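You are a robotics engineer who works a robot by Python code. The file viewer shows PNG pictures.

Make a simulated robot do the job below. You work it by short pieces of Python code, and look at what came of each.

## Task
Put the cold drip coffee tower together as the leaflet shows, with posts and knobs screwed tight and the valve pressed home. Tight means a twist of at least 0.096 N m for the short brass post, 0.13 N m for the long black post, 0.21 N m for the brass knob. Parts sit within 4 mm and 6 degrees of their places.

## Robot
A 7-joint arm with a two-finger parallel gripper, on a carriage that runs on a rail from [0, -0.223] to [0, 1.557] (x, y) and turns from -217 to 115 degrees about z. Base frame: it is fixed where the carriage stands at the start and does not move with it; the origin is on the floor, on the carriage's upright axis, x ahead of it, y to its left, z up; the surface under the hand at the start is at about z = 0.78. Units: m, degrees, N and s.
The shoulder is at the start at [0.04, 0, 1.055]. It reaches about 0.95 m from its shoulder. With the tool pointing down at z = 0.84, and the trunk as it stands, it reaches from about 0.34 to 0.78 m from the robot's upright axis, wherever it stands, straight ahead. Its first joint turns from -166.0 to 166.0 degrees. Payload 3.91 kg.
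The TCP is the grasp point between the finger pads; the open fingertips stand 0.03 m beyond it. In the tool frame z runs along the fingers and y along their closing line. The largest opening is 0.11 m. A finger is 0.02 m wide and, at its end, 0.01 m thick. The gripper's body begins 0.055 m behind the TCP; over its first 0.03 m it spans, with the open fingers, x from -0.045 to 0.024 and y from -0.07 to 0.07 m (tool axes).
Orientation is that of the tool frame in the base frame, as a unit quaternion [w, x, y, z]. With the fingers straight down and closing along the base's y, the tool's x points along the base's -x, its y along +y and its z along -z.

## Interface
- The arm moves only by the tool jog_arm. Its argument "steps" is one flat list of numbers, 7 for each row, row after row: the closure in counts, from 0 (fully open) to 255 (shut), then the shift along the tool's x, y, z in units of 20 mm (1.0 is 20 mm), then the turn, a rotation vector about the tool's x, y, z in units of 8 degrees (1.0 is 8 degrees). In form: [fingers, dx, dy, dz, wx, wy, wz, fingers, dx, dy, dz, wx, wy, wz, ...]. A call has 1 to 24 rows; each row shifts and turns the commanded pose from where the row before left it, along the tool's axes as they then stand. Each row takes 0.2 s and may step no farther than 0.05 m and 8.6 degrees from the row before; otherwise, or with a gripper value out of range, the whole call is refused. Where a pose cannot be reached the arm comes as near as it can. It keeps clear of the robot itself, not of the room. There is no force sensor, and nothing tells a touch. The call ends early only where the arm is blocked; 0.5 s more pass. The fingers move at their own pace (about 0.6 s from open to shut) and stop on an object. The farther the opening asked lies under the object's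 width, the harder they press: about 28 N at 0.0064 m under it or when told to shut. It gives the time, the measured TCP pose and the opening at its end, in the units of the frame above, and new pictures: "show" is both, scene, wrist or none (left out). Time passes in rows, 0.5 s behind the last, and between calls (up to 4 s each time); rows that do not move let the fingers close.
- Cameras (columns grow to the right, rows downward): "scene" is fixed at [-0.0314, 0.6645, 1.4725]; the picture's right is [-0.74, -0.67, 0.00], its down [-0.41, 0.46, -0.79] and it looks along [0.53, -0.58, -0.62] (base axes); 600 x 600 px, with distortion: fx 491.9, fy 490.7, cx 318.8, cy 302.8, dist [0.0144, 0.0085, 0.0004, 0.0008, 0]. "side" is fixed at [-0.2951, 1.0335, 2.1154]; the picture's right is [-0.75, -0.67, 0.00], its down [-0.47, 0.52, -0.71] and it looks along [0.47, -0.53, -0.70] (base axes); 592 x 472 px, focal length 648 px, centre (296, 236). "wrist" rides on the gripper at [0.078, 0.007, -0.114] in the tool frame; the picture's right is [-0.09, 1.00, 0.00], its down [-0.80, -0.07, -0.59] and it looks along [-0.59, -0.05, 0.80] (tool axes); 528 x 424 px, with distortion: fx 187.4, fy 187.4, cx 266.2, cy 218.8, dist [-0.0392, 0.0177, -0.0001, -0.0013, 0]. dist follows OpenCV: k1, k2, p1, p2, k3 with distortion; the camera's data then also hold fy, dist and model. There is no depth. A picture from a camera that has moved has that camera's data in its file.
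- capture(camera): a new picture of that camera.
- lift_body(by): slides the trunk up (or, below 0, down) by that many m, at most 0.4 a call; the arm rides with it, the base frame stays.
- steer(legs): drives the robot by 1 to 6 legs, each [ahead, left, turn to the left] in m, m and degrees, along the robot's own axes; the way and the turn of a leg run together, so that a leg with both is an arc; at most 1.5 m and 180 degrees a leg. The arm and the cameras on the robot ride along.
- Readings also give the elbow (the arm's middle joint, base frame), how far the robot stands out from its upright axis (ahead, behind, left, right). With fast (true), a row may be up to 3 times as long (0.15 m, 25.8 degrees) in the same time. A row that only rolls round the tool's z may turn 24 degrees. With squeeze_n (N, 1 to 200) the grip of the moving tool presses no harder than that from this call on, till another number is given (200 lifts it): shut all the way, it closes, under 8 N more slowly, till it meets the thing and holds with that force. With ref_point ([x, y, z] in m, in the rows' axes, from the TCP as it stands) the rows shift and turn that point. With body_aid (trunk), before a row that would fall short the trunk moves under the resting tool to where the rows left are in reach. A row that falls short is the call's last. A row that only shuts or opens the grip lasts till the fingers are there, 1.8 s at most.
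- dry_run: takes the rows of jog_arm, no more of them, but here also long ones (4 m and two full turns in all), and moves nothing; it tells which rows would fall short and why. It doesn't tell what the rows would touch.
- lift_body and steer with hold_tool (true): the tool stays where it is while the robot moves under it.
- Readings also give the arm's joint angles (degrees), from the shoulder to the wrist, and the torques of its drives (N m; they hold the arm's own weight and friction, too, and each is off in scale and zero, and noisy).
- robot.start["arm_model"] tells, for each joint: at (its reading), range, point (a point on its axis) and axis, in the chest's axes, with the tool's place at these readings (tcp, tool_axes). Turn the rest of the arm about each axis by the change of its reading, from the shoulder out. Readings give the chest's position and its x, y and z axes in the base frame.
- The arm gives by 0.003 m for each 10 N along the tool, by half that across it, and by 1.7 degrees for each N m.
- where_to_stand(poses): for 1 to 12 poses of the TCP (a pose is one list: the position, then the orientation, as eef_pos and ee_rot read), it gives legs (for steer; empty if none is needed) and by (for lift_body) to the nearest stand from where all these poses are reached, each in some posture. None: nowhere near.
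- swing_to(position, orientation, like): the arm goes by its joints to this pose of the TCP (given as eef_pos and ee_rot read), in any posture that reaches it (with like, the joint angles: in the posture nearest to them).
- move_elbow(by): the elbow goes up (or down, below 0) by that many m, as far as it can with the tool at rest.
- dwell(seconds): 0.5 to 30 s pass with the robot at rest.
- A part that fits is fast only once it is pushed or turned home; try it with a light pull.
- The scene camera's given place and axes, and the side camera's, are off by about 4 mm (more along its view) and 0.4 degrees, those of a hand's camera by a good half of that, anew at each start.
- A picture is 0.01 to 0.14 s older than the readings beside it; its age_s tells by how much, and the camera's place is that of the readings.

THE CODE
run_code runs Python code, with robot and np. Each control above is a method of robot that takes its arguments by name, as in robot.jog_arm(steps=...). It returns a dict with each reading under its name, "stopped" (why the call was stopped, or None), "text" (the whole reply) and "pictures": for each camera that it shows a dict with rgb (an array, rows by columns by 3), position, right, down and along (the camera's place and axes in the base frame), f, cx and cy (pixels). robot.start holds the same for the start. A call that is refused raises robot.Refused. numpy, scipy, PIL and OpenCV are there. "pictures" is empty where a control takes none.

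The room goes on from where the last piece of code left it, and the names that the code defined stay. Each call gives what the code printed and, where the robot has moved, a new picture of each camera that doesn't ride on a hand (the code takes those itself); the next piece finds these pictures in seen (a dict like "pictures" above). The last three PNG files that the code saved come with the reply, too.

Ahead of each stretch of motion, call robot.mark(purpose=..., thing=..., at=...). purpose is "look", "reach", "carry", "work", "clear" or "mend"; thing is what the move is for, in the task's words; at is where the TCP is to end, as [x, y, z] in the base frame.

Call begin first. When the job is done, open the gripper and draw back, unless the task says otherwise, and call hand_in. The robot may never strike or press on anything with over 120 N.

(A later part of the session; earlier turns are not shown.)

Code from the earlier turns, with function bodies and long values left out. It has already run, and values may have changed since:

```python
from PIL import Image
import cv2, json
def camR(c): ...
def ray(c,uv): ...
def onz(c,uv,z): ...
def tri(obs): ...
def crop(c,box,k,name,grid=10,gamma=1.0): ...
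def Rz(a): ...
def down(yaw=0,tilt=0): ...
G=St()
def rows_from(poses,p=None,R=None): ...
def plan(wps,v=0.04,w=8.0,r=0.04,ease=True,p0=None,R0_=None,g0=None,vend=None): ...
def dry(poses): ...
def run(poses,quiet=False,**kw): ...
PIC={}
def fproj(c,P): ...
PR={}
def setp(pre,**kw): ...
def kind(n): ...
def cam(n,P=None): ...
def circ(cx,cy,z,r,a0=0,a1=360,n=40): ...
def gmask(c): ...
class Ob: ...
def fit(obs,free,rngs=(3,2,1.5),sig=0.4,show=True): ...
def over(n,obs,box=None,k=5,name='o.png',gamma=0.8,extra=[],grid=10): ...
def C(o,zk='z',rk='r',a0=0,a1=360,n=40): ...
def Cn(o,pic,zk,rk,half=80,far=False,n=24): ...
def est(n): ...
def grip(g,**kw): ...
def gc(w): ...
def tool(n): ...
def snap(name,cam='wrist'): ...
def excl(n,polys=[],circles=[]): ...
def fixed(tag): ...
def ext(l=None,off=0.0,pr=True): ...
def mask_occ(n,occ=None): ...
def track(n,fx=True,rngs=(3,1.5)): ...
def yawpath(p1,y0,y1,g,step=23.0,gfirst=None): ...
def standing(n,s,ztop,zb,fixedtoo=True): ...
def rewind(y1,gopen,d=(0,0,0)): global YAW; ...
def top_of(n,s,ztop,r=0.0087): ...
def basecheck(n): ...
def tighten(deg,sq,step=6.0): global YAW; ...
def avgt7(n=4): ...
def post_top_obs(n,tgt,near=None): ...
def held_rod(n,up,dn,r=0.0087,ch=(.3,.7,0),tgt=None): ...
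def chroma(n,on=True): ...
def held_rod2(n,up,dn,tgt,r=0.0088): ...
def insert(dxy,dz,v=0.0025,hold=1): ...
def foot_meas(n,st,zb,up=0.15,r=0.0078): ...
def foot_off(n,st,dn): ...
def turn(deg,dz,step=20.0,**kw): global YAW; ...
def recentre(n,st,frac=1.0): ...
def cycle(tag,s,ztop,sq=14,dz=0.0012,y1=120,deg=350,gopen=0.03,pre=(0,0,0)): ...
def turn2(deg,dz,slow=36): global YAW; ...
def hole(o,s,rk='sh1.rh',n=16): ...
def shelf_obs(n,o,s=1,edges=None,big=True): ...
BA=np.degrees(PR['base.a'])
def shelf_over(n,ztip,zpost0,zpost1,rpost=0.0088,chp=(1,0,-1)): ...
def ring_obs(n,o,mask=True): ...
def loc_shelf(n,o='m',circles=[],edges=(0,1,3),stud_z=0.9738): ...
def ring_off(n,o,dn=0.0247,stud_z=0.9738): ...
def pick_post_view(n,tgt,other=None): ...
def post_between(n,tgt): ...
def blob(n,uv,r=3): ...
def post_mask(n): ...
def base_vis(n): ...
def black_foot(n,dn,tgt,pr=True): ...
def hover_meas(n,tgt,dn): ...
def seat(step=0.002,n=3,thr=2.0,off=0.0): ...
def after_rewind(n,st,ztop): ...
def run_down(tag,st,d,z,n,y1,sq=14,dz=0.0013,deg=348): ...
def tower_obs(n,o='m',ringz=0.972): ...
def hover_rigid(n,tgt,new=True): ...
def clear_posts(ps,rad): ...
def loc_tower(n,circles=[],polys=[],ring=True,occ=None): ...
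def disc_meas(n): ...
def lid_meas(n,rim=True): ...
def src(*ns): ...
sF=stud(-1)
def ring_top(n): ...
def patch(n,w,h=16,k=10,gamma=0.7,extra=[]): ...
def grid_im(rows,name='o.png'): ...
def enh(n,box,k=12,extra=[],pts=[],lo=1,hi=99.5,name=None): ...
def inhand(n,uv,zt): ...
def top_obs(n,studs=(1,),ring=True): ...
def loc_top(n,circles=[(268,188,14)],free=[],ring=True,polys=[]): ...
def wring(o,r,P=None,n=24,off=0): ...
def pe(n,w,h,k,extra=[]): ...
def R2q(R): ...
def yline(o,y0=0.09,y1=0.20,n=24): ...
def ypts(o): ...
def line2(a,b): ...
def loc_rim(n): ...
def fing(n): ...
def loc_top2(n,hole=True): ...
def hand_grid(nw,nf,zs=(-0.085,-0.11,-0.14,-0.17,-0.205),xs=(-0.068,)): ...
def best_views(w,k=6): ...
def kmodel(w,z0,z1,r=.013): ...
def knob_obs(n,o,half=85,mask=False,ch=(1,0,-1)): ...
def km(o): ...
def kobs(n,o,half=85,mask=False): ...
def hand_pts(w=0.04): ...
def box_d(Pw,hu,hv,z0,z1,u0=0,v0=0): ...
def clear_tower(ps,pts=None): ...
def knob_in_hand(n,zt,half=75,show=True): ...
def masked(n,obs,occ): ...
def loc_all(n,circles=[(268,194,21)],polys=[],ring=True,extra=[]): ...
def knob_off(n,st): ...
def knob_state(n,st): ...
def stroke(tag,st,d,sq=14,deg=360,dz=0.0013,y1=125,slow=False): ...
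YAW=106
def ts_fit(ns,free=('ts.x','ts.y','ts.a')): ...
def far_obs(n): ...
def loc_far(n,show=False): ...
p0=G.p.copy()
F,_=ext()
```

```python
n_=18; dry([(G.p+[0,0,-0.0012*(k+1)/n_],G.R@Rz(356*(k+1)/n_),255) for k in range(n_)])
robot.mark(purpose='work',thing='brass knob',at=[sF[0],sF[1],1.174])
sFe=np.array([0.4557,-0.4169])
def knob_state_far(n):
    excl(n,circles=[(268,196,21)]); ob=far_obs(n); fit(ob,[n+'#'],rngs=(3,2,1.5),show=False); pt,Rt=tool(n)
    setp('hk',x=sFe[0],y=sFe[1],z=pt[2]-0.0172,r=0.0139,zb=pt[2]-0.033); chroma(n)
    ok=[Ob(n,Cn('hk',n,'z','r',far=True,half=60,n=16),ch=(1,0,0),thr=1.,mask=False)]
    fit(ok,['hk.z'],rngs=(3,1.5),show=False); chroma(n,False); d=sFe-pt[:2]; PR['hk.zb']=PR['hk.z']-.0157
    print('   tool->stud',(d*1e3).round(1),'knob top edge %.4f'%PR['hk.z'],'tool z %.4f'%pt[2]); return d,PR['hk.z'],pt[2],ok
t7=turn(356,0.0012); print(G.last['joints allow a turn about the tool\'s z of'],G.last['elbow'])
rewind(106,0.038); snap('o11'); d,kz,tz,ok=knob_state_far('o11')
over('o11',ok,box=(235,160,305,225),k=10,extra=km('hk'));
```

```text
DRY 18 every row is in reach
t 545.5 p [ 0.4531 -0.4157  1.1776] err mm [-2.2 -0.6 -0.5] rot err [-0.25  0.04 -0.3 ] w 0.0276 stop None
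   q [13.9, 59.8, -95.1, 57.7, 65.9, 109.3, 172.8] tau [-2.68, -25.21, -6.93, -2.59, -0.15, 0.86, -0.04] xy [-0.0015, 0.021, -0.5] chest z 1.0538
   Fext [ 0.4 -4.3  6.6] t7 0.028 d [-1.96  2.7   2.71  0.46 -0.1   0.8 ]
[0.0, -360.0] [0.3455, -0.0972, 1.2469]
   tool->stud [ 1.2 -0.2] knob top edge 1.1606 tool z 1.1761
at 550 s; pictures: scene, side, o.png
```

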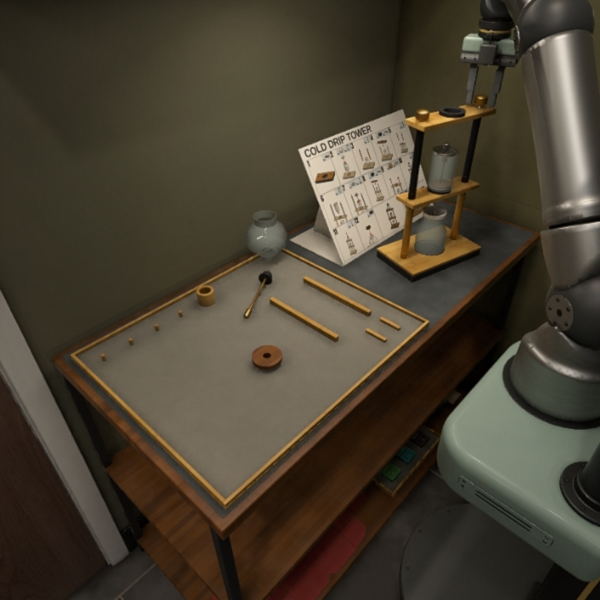

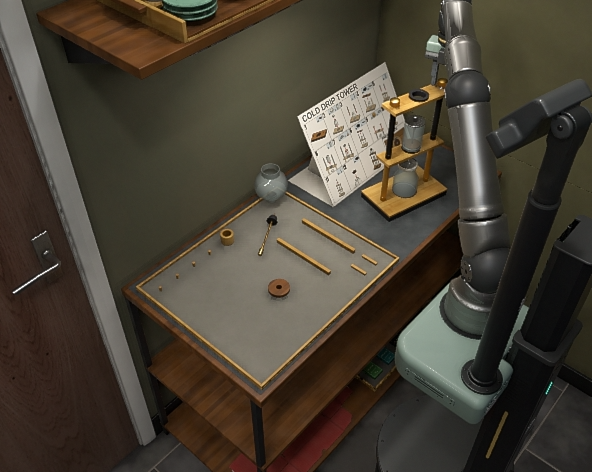

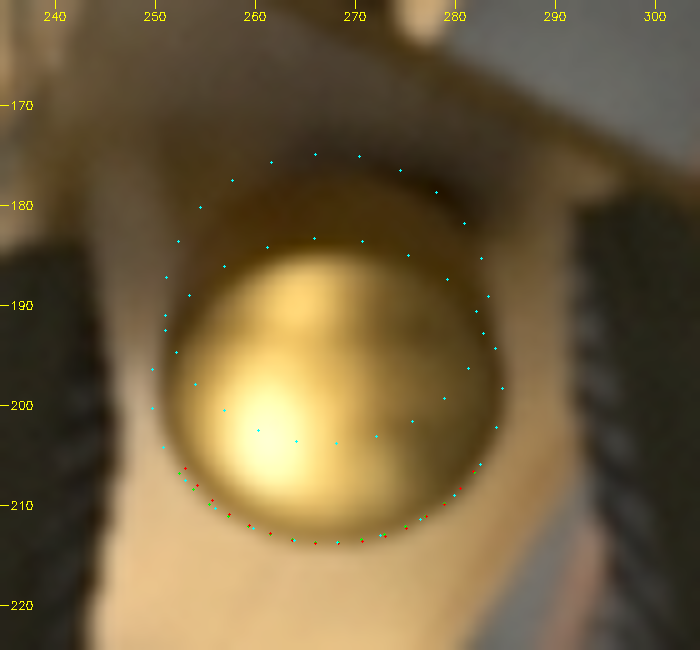

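```python
for i in range(2):
    t7=stroke('o',sFe,d,deg=354,dz=0.001)
    if t7>0.13: print('resisting'); break
    rewind(106,0.038); snap(f'o1{i+2}'); d,kz,tz,ok=knob_state_far(f'o1{i+2}')
```

```text
t 554.9 p [ 0.4535 -0.4135  1.174 ] err mm [-2.5  1.7 -3.1] rot err [-0.16 -0.03 -0.24] w 0.027 stop None
   q [13.3, 55.8, -87.5, 58.5, 58.8, 105.1, 172.8] tau [-2.53, -26.33, -7.27, -5.07, 0.17, 0.44, 0.0] xy [-0.0014, 0.021, -0.5] chest z 1.0542
   Fext [-1.9 -2.5  2.3] t7 0.068 d [-1.81  1.12  2.02 -0.88  0.22  0.38]
   tool->stud [-0.7 -0.3] knob top edge 1.1589 tool z 1.1743
t 564.3 p [ 0.4532 -0.4142  1.1737] err mm [-2.8  1.  -2.4] rot err [ 0.06  0.1  -0.4 ] w 0.0272 stop None
   q [13.5, 56.0, -87.4, 58.4, 59.0, 105.2, 172.8] tau [-2.72, -26.76, -7.51, -4.5, 0.19, 0.33, -0.03] xy [-0.0014, 0.021, -0.5] chest z 1.0542
   Fext [-1.7 -2.2  2.3] t7 0.039 d [-2.    0.81  1.79 -0.3   0.24  0.26]
   tool->stud [-0.6 -0.3] knob top edge 1.1579 tool z 1.1733
at 568 s; pictures: scene, side
```

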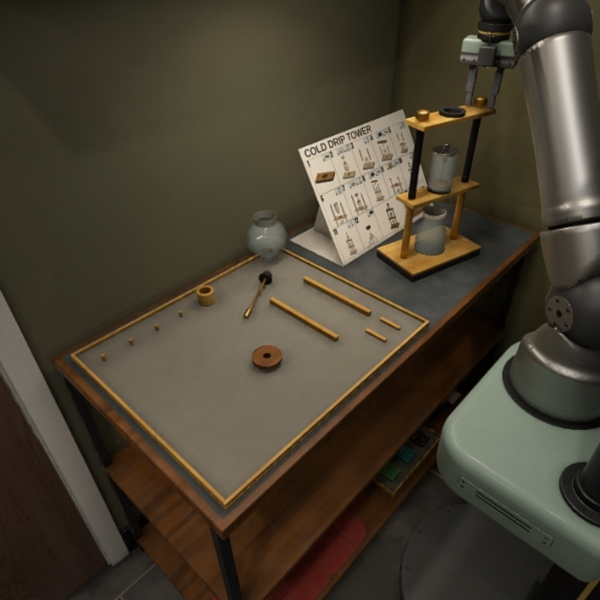

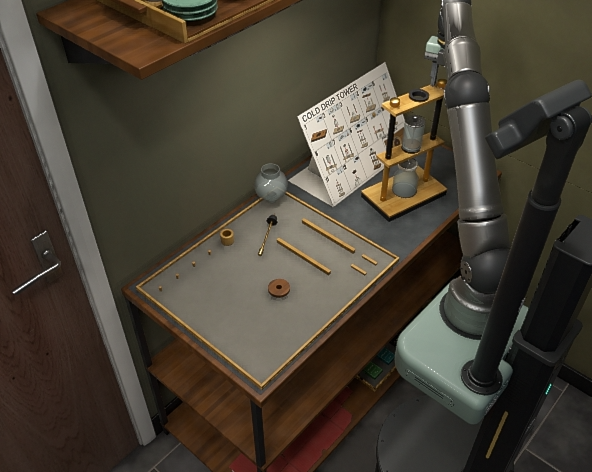

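```python
t7=stroke('o',sFe,d,sq=200,deg=220,dz=0.0005,slow=True)
t7b=tighten(70,200,step=7)
t7c=tighten(60,200,step=6); snap('o15'); fixed('o15'); basecheck('o15');
```

```text
t 572.4 p [ 0.4538 -0.4158  1.1731] err mm [-2.2 -0.6 -2.5] rot err [-0.32  0.07 -0.75] w 0.0269 stop None
   q [15.6, 47.1, -69.3, 58.7, 43.5, 97.3, 45.1] tau [-5.38, -27.24, -5.68, -6.83, 0.6, 0.96, -0.01] xy [-0.0014, 0.021, -0.5] chest z 1.0545
   Fext [-2.3 -5.9 -0.2] t7 0.059 d [-4.66 -0.41  1.89 -0.37  0.68  0.85]
t 574.7 p [ 0.4537 -0.4153  1.1728] err mm [-2.3 -0.1 -2.8] rot err [-0.22  0.24 -0.47] w 0.0269 stop None
   q [13.9, 52.3, -80.3, 58.6, 52.6, 101.7, 111.1] tau [-3.98, -28.88, -8.75, -6.45, 0.52, 0.33, 0.0] xy [-0.0015, 0.021, -0.5] chest z 1.0542
   Fext [-2.7 -2.4 -3.6] t7 0.069 d [-3.26 -1.54 -0.02 -1.32  0.57  0.23]
t 577.0 p [ 0.4528 -0.4152  1.1724] err mm [-3.2  0.  -3.2] rot err [-0.1   0.06 -0.27] w 0.0269 stop None
   q [13.2, 55.9, -87.4, 58.8, 58.8, 104.8, 168.7] tau [-2.96, -29.02, -8.96, -5.82, 0.39, 0.57, 0.06] xy [-0.0014, 0.021, -0.5] chest z 1.054
   Fext [-2.2 -3.2 -3. ] t7 0.128 d [-2.24 -1.35  0.39 -1.65  0.44  0.51]
o15 base 477.9 -333.3 -15.54
at 577 s; pictures: scene, side
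```

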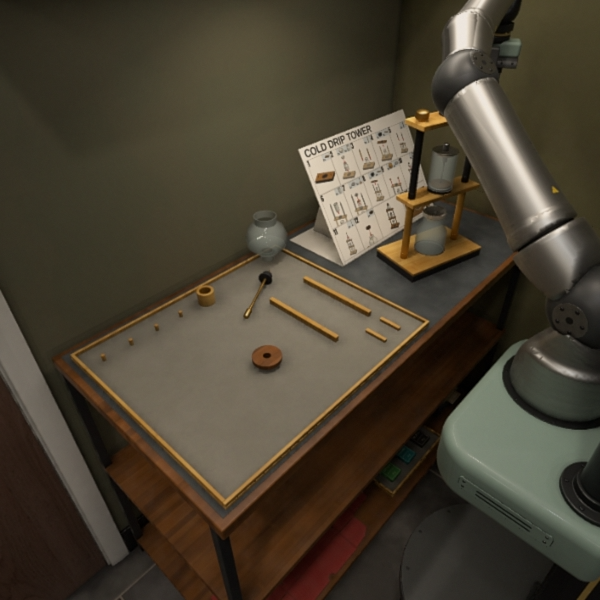

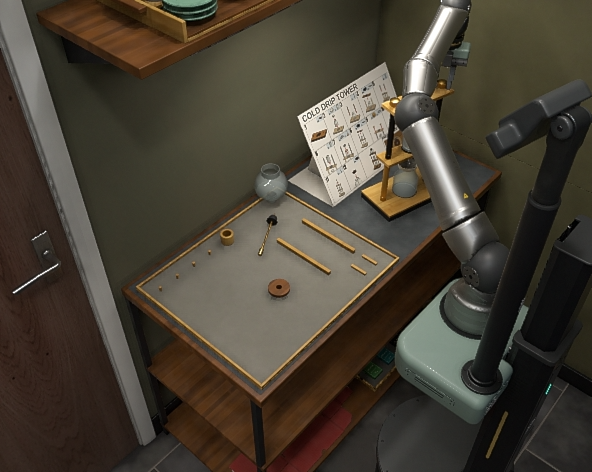

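```python
rewind(YAW+220,0.036); snap('o16'); ob=loc_all('o16'); pt=tool('o16')[0]; d=(sF[:2]+sFe)/2-pt[:2]; print(d)
p1=G.p+np.r_[d*0.6,-0.001]; run([(p1,G.R.copy(),G.g),(p1,G.R.copy(),255)],squeeze_n=200,quiet=True); ext()
T7=[]
for i in range(3):
    T7.append(tighten(60,200,step=7.5))
print(T7)
```

```text
o16 tool [ 0.4557 -0.4146  1.1731] tilt [0.11 0.35] est [ 0.4553 -0.4133  1.172 ] n 150 med 0.24
[ 0.0001 -0.0019]
   Fext [-1.6 -1.4  2.6] t7 0.029 d [-1.4   1.05  1.71  0.66  0.29  0.02]
t 582.6 p [ 0.4538 -0.4147  1.1717] err mm [-2.2  1.6 -2.9] rot err [-0.16 -0.01  0.08] w 0.0271 stop None
   q [17.4, 44.5, -62.7, 58.5, 38.7, 95.4, 16.8] tau [-1.66, -26.98, -6.3, -6.87, 0.25, 0.14, 0.16] xy [-0.0014, 0.021, -0.5] chest z 1.0542
   Fext [-1.  -0.9  0.3] t7 0.229 d [-0.94 -0.2   0.54  0.23  0.34  0.03]
t 584.5 p [ 0.4542 -0.4148  1.1715] err mm [-1.8  1.5 -3.1] rot err [0.07 0.14 0.  ] w 0.027 stop None
   q [15.2, 49.1, -73.1, 58.3, 47.1, 99.1, 73.1] tau [-0.91, -28.13, -7.96, -5.97, -0.08, 0.02, 0.14] xy [-0.0014, 0.021, -0.5] chest z 1.0545
   Fext [-0.1  0.1 -0.9] t7 0.208 d [-0.19 -1.    0.05  0.05 -0.02 -0.1 ]
t 586.5 p [ 0.4542 -0.4152  1.1717] err mm [-1.8  1.1 -2.9] rot err [-0.05 -0.22  0.46] w 0.027 stop None
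   q [13.8, 53.7, -82.9, 58.5, 55.3, 102.8, 129.3] tau [-1.3, -27.01, -8.4, -4.36, 0.05, 0.24, 0.29] xy [-0.0014, 0.021, -0.5] chest z 1.0543
   Fext [-0.  -1.   1.3] t7 0.358 d [-0.58  0.35  0.56  0.49  0.09  0.15]
[np.float64(0.22850854291111766), np.float64(0.2084314069981046), np.float64(0.3582053393381308)]
at 586 s; pictures: scene, side
```

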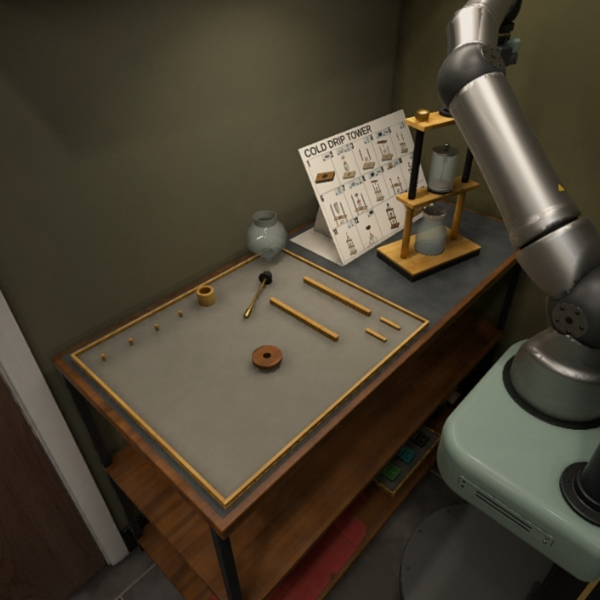

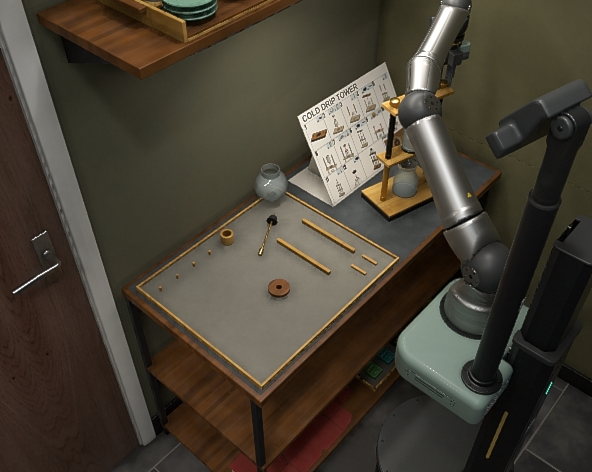

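```python
t7=tighten(36,200,step=6); fixed('o17'); basecheck('o17')
GL=np.array([0.77,-0.04,0.86])
vs=best_views(GL,10); print(vs)
def pq(n,w,h,k,extra=[],gamma=.7):
    c=cam(n); u=fproj(c,w)[0].round().astype(int); H_,W_=c['rgb'].shape[:2]
    box=(max(0,u[0]-h),max(0,u[1]-h),min(W_,u[0]+h),min(H_,u[1]+h)); im=enh(n,box,k,extra=extra); cv2.putText(im,n,(im.shape[1]-60,im.shape[0]-8),0,.6,(0,255,0),1); return im
grid_im([[pq('So17',GL,36,8),pq('Do17',GL,28,10)],[pq(n,GL,70,3) for n in vs[:3]]])
```

```text
t 588.0 p [ 0.4539 -0.4148  1.1717] err mm [-2.1  1.5 -2.9] rot err [-0.04  0.16 -0.16] w 0.027 stop None
   q [13.5, 56.1, -87.5, 58.3, 59.0, 105.1, 164.6] tau [-1.11, -27.96, -8.64, -5.28, 0.16, 0.25, 0.08] xy [-0.0014, 0.021, -0.5] chest z 1.0538
   Fext [-1.5 -1.1 -0.7] t7 0.148 d [-0.39 -0.27  0.68 -1.15  0.21  0.18]
o17 base 477.9 -333.3 -15.55
['j2', 'j3', 'q6', 'q5h', 'q5', 'q5g', 'q5b', 'q5c', 'q5e', 'l1']
at 588 s; pictures: scene, side, o.png
```

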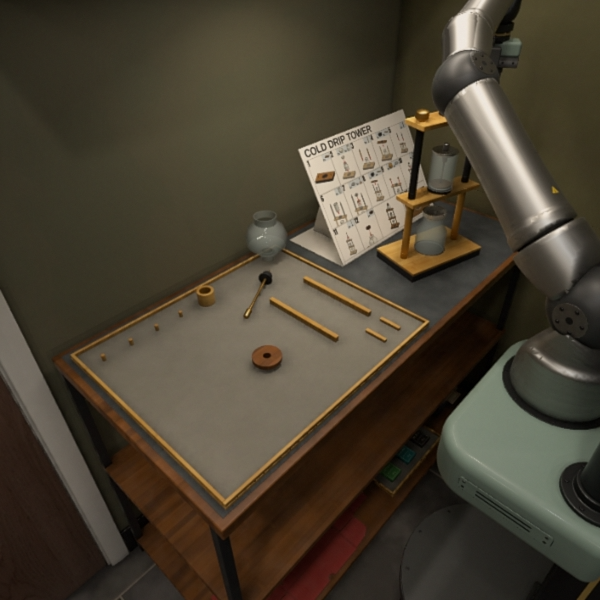

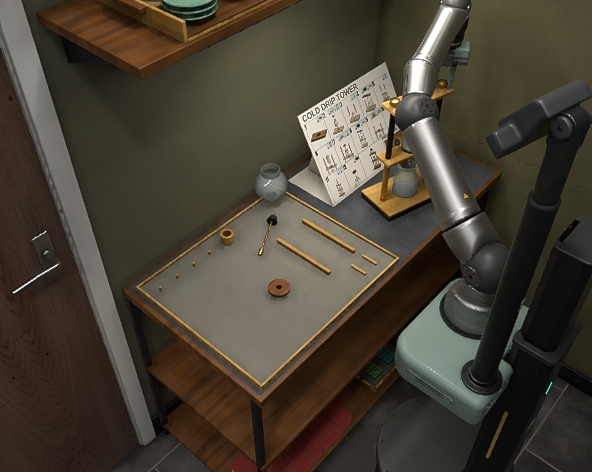

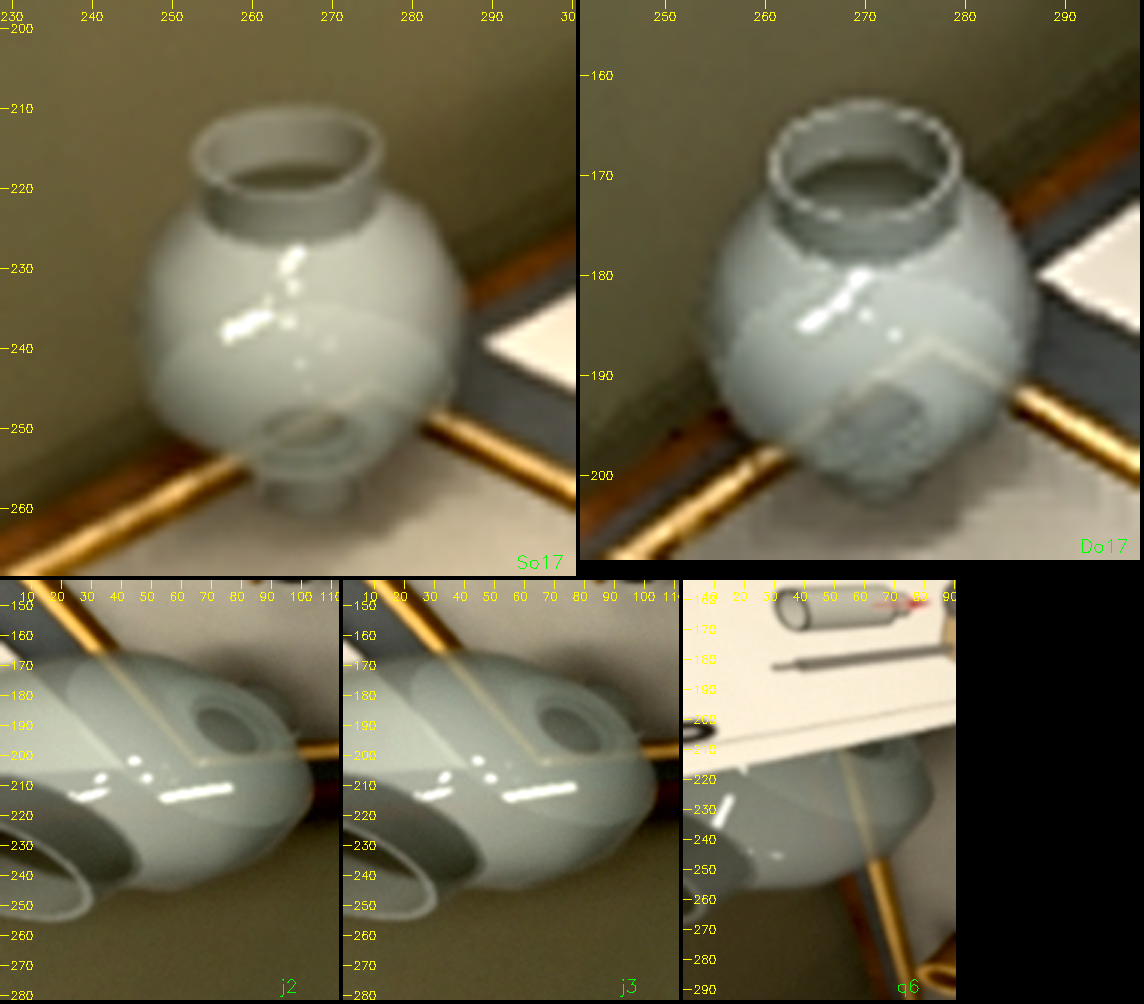

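```python
print(tri([(cam('So17'),(264.4,215.3)),(cam('Do17'),(270,168.3))]), tri([(cam('So17'),(266.3,236.5)),(cam('Do17'),(270.5,184.5))]))
top,_=tri([(cam('So17'),(264.4,215.3)),(cam('Do17'),(270,168.3))])
def all_views(w,maxang=1.5,margin=35,k=30):
    L=[]
    for n,c in PIC.items():
        if kind(n)!='W': continue
        c=cam(n); X=(w-c['position'])@camR(c).T
        if X[2]<0.02 or np.hypot(X[0],X[1])>maxang*X[2]: continue
        u=fproj(c,w)[0]
        if margin<u[0]<528-margin and margin<u[1]<424-margin and not gmask(PIC[n])[int(u[1]),int(u[0])]: L.append((round(float(X[2]),3),n))
    return [n for _,n in sorted(L)[:k]]
vs=all_views(top); print(vs)
sel=[n for n in vs if n in('n5','n10','n12','v5','v7','x10','x8','t4','u4','o4','n16','n19','i3','d3','y4')]+vs[:3]; print(sel)
ims=[pq(n,top-[0,0,.04],48,3) for n in sel[:12]]
grid_im([ims[i:i+4] for i in range(0,len(ims),4)])
```

```text
(array([ 0.7695, -0.0407,  0.9073]), [array([ 0.1, -0. ]), array([-0.1,  0. ])]) (array([ 0.7605, -0.0326,  0.8553]), [array([-0.3,  0.1]), array([ 0.3, -0.1])])
['j1', 'l1', 'n9', 'p5', 'n18', 'p4', 'n16', 'j122', 'j121', 'j120', 'j11', 'j10', 'n12', 'n13', 'n11', 'j6', 'j7', 'j9', 'n10', 'j5', 'j8', 'n19', 'o16', 'j4', 'n17', 'n8', 'n7', 'n5', 'n6', 'v7']
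['n16', 'n12', 'n10', 'n19', 'n5', 'v7', 'j1', 'l1', 'n9']
at 588 s; pictures: o.png
```

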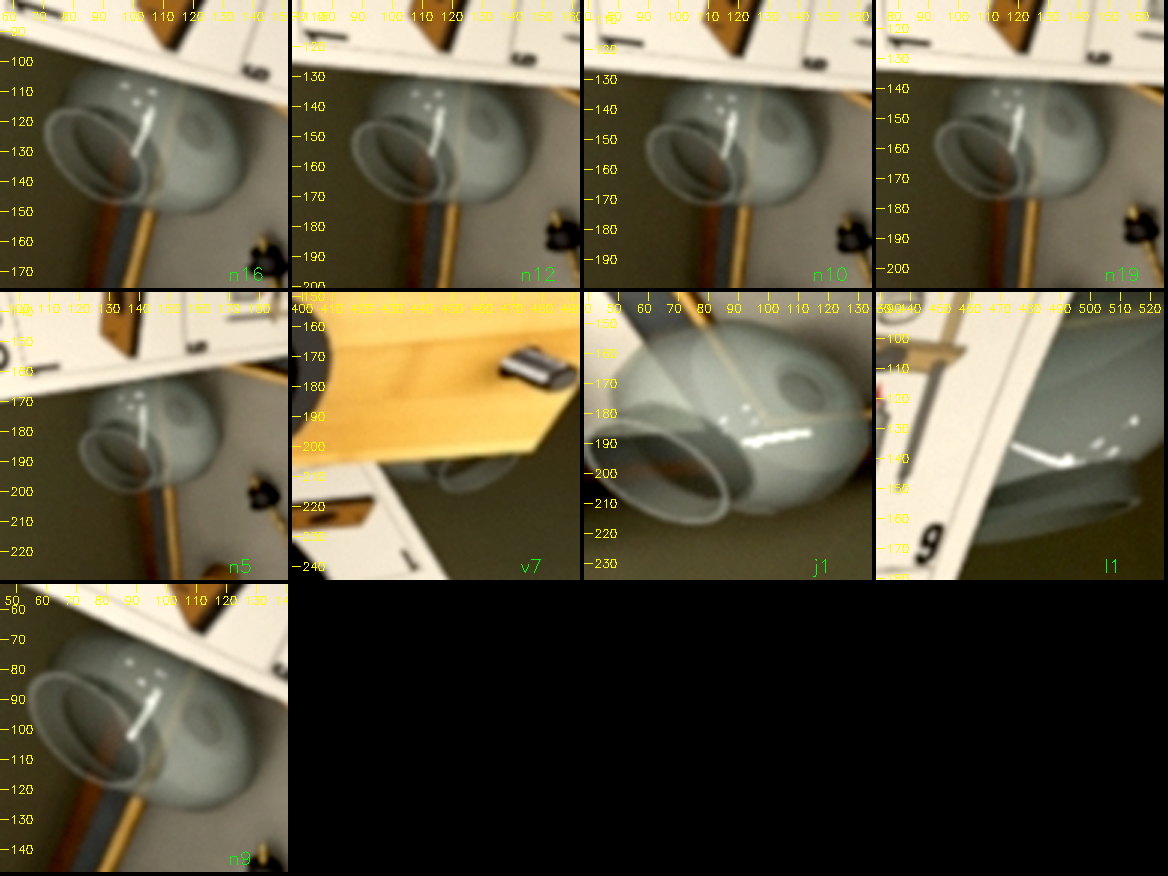

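```python
setp('gl',x=0.7695,y=-0.0407,z=0.9073,r=0.027)
ns=('So17','Do17','j1','n9','n12','n5','n16')
ob=[Ob(n,C('gl'),pol='ridge',thr=0.5,mask=False) for n in ns]
fit(ob,['gl.x','gl.y','gl.z','gl.r'],rngs=(3,2,1.5))
gx,gy,gz=PR['gl.x'],PR['gl.y'],PR['gl.z']
def prof(pr,x=None,y=None,dz=0,n=28): return [circ(gx if x is None else x,gy if y is None else y,z+dz,r,n=n) for z,r in pr]
pr=[(gz,PR['gl.r']),(gz-.018,.028),(0.855,.049),(0.835,.047),(0.81,.021),(0.7875,.016)]
grid_im([[pq('So17',GL,32,9,prof(pr)),pq('j1',GL,58,5,prof(pr))],[pq('Do17',GL,26,11,prof(pr)),pq('j2',GL+[0,0,-.02],58,5,prof(pr))]])
```

```text
gl.x=769.3(0.1) gl.y=-39.4(0.1) gl.z=907.8(0.1) gl.r=26.5(0.1)
  Do17 40 med|r| 0.37;  So17 40 med|r| 0.40;  j1 38 med|r| 0.72;  n12 40 med|r| 0.12;  n16 40 med|r| 0.48;  n5 39 med|r| 0.13;  n9 40 med|r| 0.43;
at 588 s; pictures: o.png
```

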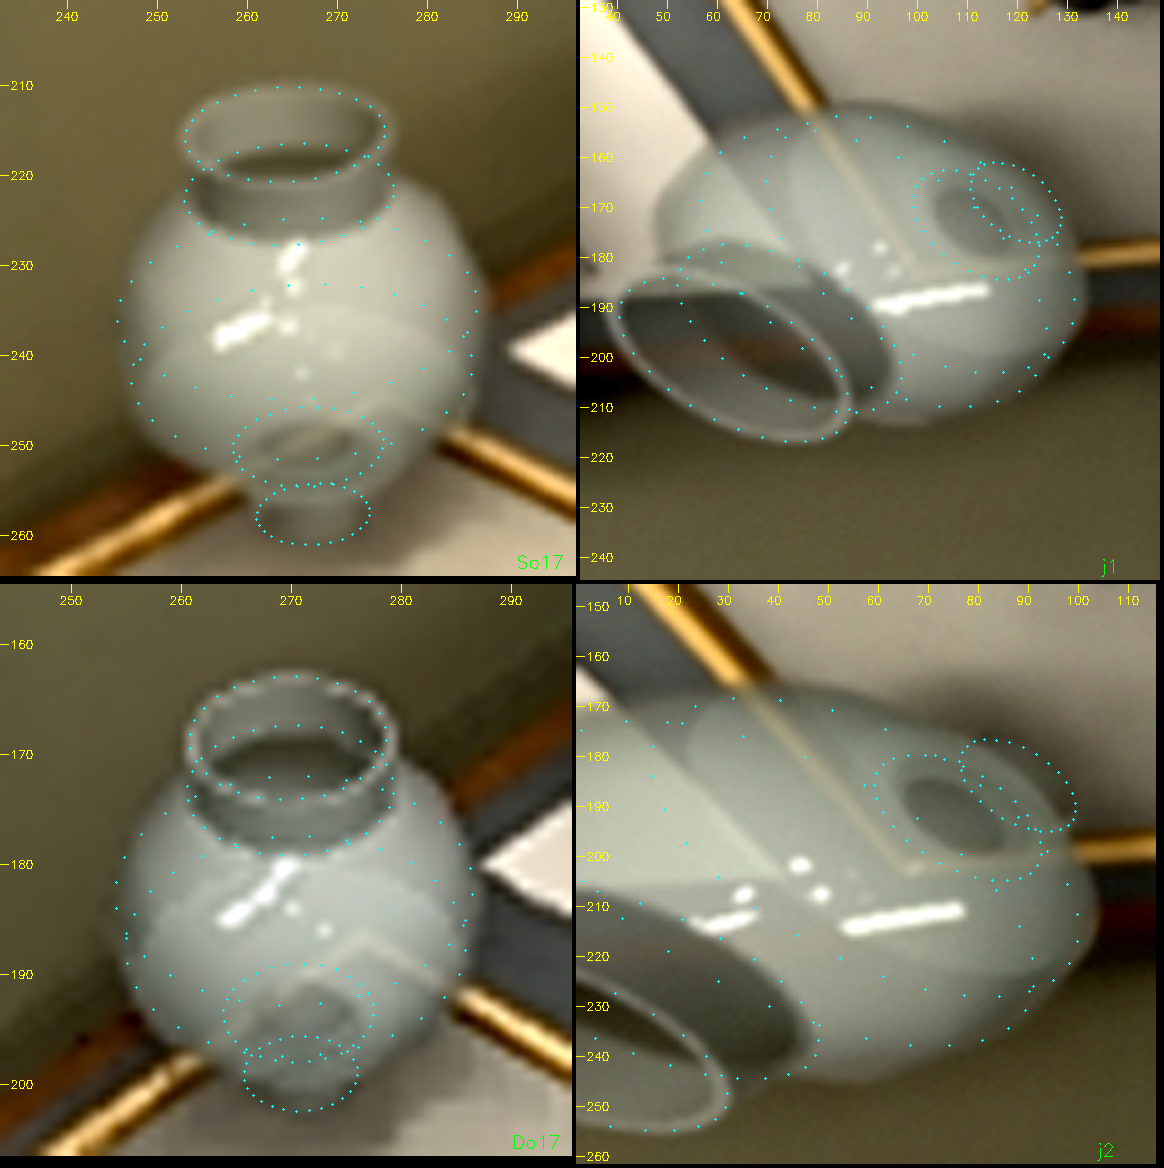

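```python
print(tri([(cam('So17'),(298,149)),(cam('Do17'),(297,112))]),tri([(cam('So17'),(343,265)),(cam('Do17'),(335,205))]))
crop(PIC['Do17'],(20,0,320,100),4,'o.png',grid=20)
def fly(wps,y0,y1,t0,t1,v=0.045,r=0.05,f0=0.0,roll=18.,g=None):
    """positions by plan; first the roll (pure, fast rows), then the tilt"""
    ps=plan([(p_,None,g_) for p_,g_ in wps],v=v,r=r); N=len(ps)
    nr=int(np.ceil(abs(y1-y0)/roll)); nt=int(np.ceil(abs(t1-t0)/5)); return ps,N,nr,nt
Rg=down(BA,25); GP=np.array([gx,gy,0.8965])-0.03*Rg[:,2]; GH=GP-0.028*Rg[:,2]; print(GP,GH,YAW)
ps=plan([(G.p+[0,0,0.045],None,None),([0.44,-0.22,1.215],None,None),([0.56,-0.02,1.10],None,gc(0.076)),(GH-0.04*Rg[:,2],None,None),(GH,None,None)],v=0.045,r=0.06)
N=len(ps); print(N)
ys=np.interp(np.arange(1,N+1),[0,1,13,N],[YAW,YAW+6,BA,BA]); ts=np.interp(np.arange(1,N+1),[0,13,N-2,N],[0,0,25,25])
ps=[(p_,down(y,t),g) for (p_,_,g),y,t in zip(ps,ys,ts)]
[print(p_.round(3),round(y),round(t),end='; ') for (p_,_,_),y,t in zip(ps,ys,ts)]; print(clear_tower(ps))
```

```text
(array([ 0.7885, -0.1821,  1.0253]), [array([ 0.3, -0.1]), array([-0.2,  0. ])]) (array([ 0.612 , -0.1567,  0.777 ]), [array([ 1.1, -0.1]), array([-0.9,  0.1])])
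[ 0.7571 -0.0361  0.9237] [ 0.7457 -0.0329  0.9491] -240
20
[ 0.456 -0.416  1.187] -234 0; [ 0.456 -0.412  1.214] -216 0; [ 0.452 -0.373  1.219] -198 0; [ 0.449 -0.33   1.218] -179 0; [ 0.445 -0.286  1.217] -161 0; [ 0.445 -0.243  1.213] -143 0; [ 0.454 -0.203  1.202] -125 0; [ 0.472 -0.167  1.185] -106 0; [ 0.492 -0.134  1.166] -88 0; [ 0.512 -0.101  1.146] -70 0; [ 0.532 -0.067  1.127] -52 0; [ 0.556 -0.039  1.106] -34 0; [ 0.588 -0.024  1.082] -15 0; [ 0.623 -0.023  1.057] -15 5; [ 0.659 -0.025  1.033] -15 10; [ 0.694 -0.027  1.009] -15 15; [ 0.721 -0.028  0.99 ] -15 20; [ 0.736 -0.03   0.97 ] -15 25; [ 0.743 -0.032  0.956] -15 25; [ 0.746 -0.033  0.949] -15 25; [5, 31, 40, 39, 38, 44, 37, 46, 80, 101, 105, 127, 153, 163, 172, 185, 201, 212, 213, 213]
at 588 s; pictures: o.png
```

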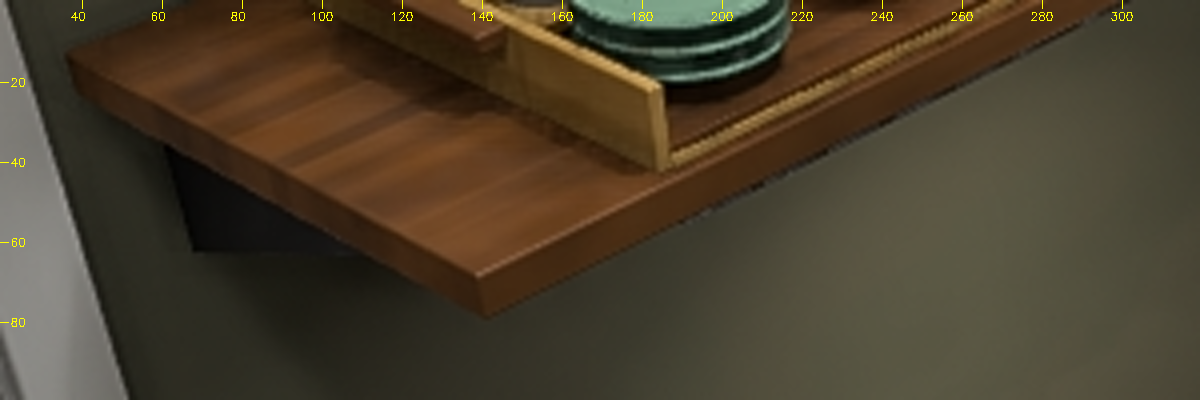

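```python
c=cam('Do17')
for wx in(0.83,0.85):
    d=ray(c,(37,14))[0]; Pb=c['position']+d*(wx-c['position'][0])/d[0]; Pf=onz(c,(138.7,68),Pb[2])[0]; d2=ray(c,(141,79))[0]; Pu=c['position']+d2*(Pf[0]-c['position'][0])/d2[0]; print(Pb,Pf,Pu,onz(c,(297,0),Pu[2]))
robot.mark(purpose='clear',thing='brass knob',at=[sF[0],sF[1],1.215])
grip(gc(0.04),quiet=True)
ps=[(p_,R_,max(min(g,gc(0.04)),gc(0.076))) for p_,R_,g in ps]
r_=dry(ps)
if 'every row' in r_['text']:
    robot.mark(purpose='reach',thing='glass globe',at=GP.tolist())
    run(ps); YAW=BA; ext(); snap('g1'); fixed('g1')
    im=PIC['g1']['rgb']; Image.fromarray(cv2.resize(im,None,fx=2,fy=2,interpolation=cv2.INTER_CUBIC)).save('p.png')
    enh('g1',(195,90,345,250),6,extra=prof(pr),name='o.png')
```

```text
[0.83   0.4989 1.5625] [0.5347 0.4965 1.5625] [0.5347 0.4961 1.5418] [[0.5373 0.1009 1.5418]]
[0.85   0.4893 1.5527] [0.5494 0.4868 1.5527] [0.5494 0.4864 1.5316] [[0.5521 0.0842 1.5316]]
DRY 20 every row is in reach
Traceback (most recent call last):
  File "code190", line 10, in <module>
    run(ps); YAW=BA; ext(); snap('g1'); fixed('g1')
    ~~~^^^^
  File "code3", line 70, in run
    ch=poses[i:i+24]; r=robot.jog_arm(steps=sum(rows_from(ch),[]),**kw)
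                        ~~~~~~~~~~~~~^^^^^^^^^^^^^^^^^^^^^^^^^^^^^^^^^^
Refused: row 2 steps farther than a row can; nothing moved
at 589 s; pictures: scene, side
```

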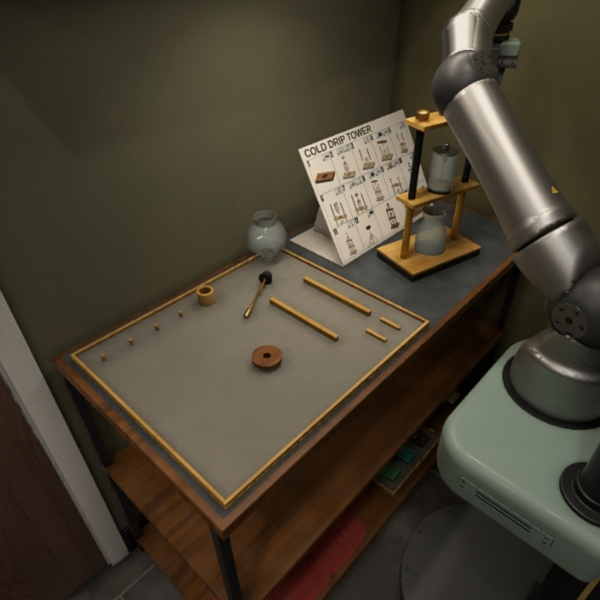

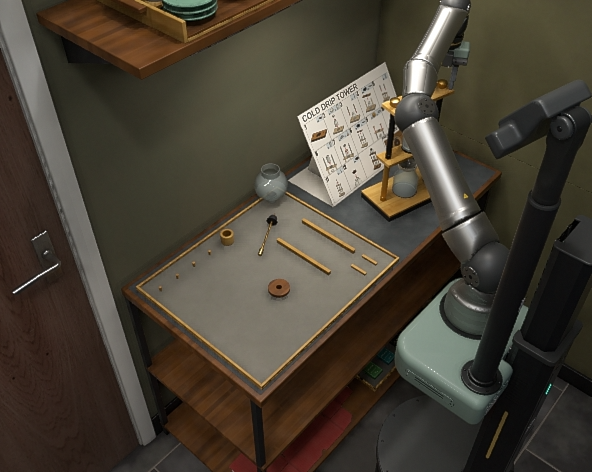

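```python
pre=[(G.p.copy(),G.R@Rz(-22.5*(k+1)),G.g) for k in range(3)]; y0=YAW+67.5
ps=plan([(G.p+[0,0,0.045],None,None),([0.44,-0.22,1.215],None,None),([0.56,-0.02,1.10],None,gc(0.076)),(GH-0.04*Rg[:,2],None,None),(GH,None,None)],v=0.043,r=0.06)
N=len(ps); k_=np.arange(1,N+1)
ys=np.interp(k_,[0,N-1,N],[y0,BA,BA]); ts=np.interp(k_,[0,N-13,N-1,N],[0,0,25,25])
ps=pre+[(p_,down(y,t),g) for (p_,_,g),y,t in zip(ps,ys,ts)]
rows=np.array(rows_from(ps)); print(len(ps),np.linalg.norm(rows[:,4:],axis=1).round(2)*8,clear_tower(ps))
r_=dry(ps)
if 'every row' in r_['text']:
    run(ps); YAW=BA; ext(); snap('g1'); fixed('g1')
    im=PIC['g1']['rgb']; Image.fromarray(cv2.resize(im,None,fx=2,fy=2,interpolation=cv2.INTER_CUBIC)).save('p.png')
    enh('g1',(195,90,345,250),6,extra=prof(pr),name='o.png')
```

```text
23 [22.48 22.48 22.48  8.24  8.24  8.24  8.24  8.24  8.24  8.24  8.56  8.56  8.56  8.56  8.56  8.56  8.56  8.56  8.56  8.56  8.56  8.56  0.  ] [4, 4, 4, 11, 34, 37, 39, 38, 34, 30, 44, 81, 108, 132, 153, 167, 173, 182, 196, 212, 216, 213, 213]
DRY 23 every row is in reach
t 593.6 p [ 0.745  -0.0338  0.9476] err mm [-0.7 -0.9 -1.5] rot err [-0.07 -0.06 -0.29] w 0.0763 stop None
   q [-21.3, 52.5, -41.4, 76.7, 41.8, 39.4, -13.0] tau [-1.83, -31.0, -6.99, -7.94, -0.08, -0.2, -0.01] xy [-0.0014, 0.021, -0.5] chest z 1.0545
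   Fext [ 1.2 -0.6 -1.2] t7 0.069 d [-1.11 -0.42 -0.28 -0.14 -0.07  0.14]
at 594 s; pictures: scene, side, p.png, o.png
```

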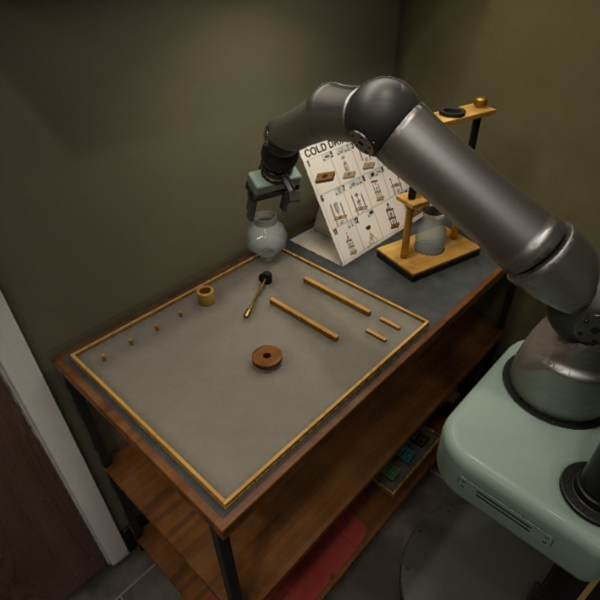

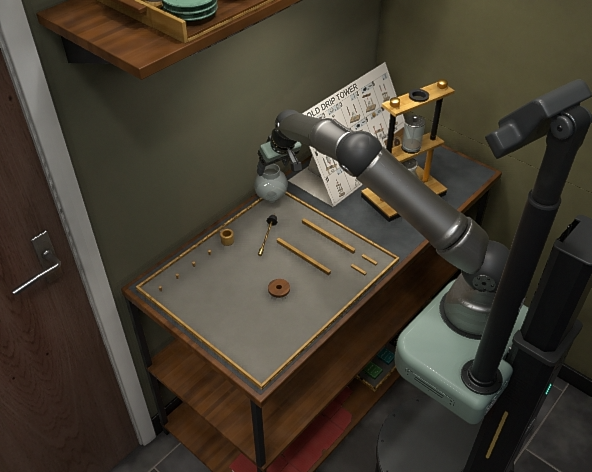

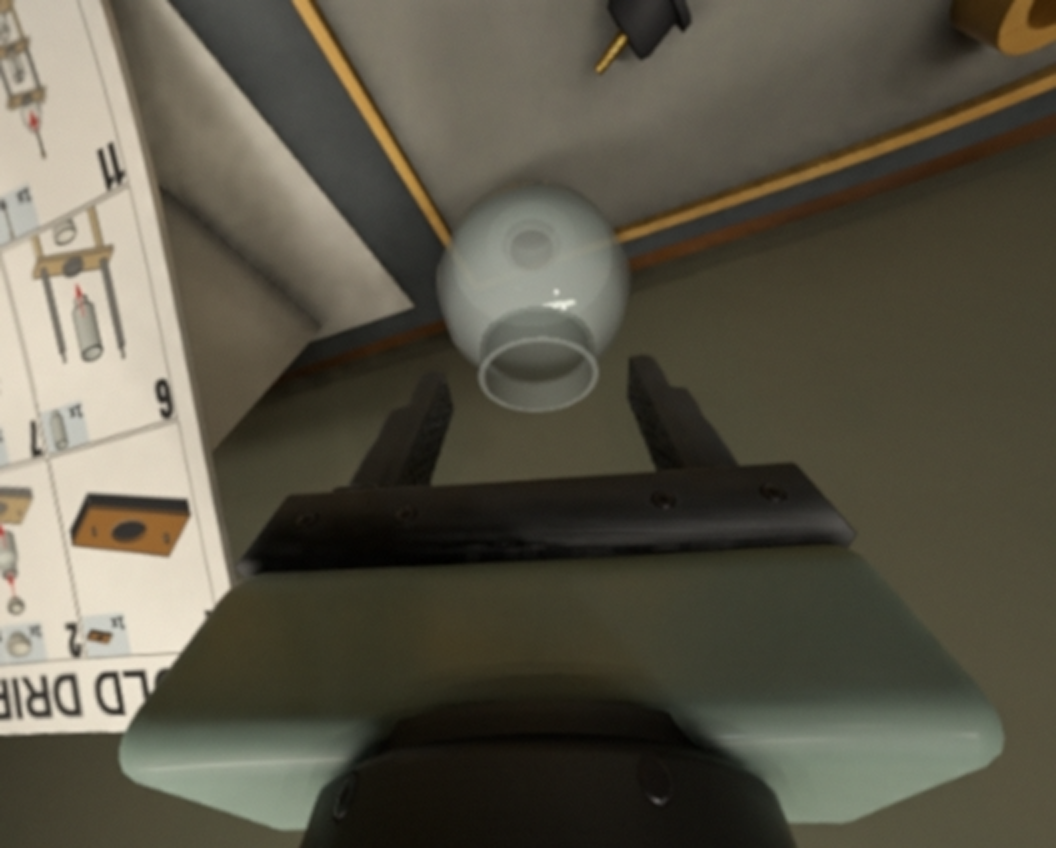

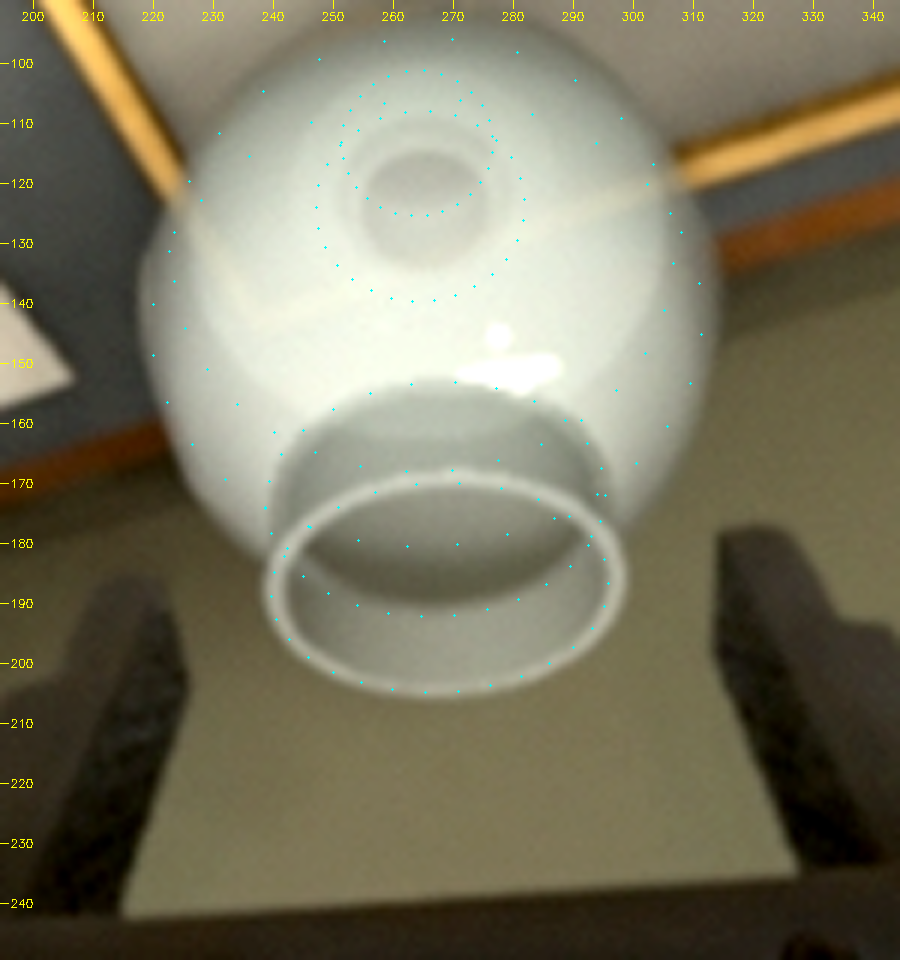

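```python
def rim_obs(n,o='gl',mask=False,a0=0,a1=360): return [Ob(n,C(o,a0=a0,a1=a1),pol='ridge',thr=0.5,mask=mask)]
ob=rim_obs('g1'); fit(ob,['g1#'],rngs=(3,2,1.5)); pt,Rt=tool('g1'); print(pt,est('g1')[0])
d=GP-pt; print(d)
run(plan([(G.p+d*0.4+0.6*(d-Rg[:,2]*(d@Rg[:,2])),None,gc(0.07)),(G.p+d,None,gc(0.07))],v=0.012,r=0.005)); ext(); snap('g2')
ob=rim_obs('g2'); fit(ob,['g2#'],rngs=(3,2,1.5)); pt,Rt=tool('g2'); print(pt,est('g2')[0],'off',Rt.T@(GP-pt)*1e3)
enh('g2',(195,100,345,250),6,extra=prof(pr[:2]),name='o.png');
```

```text
g1 40 med|r| 0.10;
[ 0.7455 -0.0327  0.9464] [ 0.7454 -0.0327  0.9472]
[ 0.0116 -0.0033 -0.0228]
t 594.5 p [ 0.7575 -0.0353  0.9243] err mm [ 0.2  1.  -2. ] rot err [-0.07 -0.06 -0.29] w 0.07 stop None
   q [-20.2, 56.1, -41.3, 74.0, 44.3, 38.9, -13.8] tau [-0.19, -32.55, -6.32, -7.22, 0.11, -0.31, -0.11] xy [-0.0014, 0.021, -0.5] chest z 1.0555
   Fext [ 0.8 -0.5 -0.6] t7 -0.031 d [ 0.53 -0.95  0.59  0.4   0.11  0.03]

  g2 40 med|r| 0.09;
[ 0.7574 -0.0348  0.9234] [ 0.7574 -0.0349  0.924 ] off [-0.1899 -1.3399 -0.2563]
at 594 s; pictures: scene, side, o.png
```

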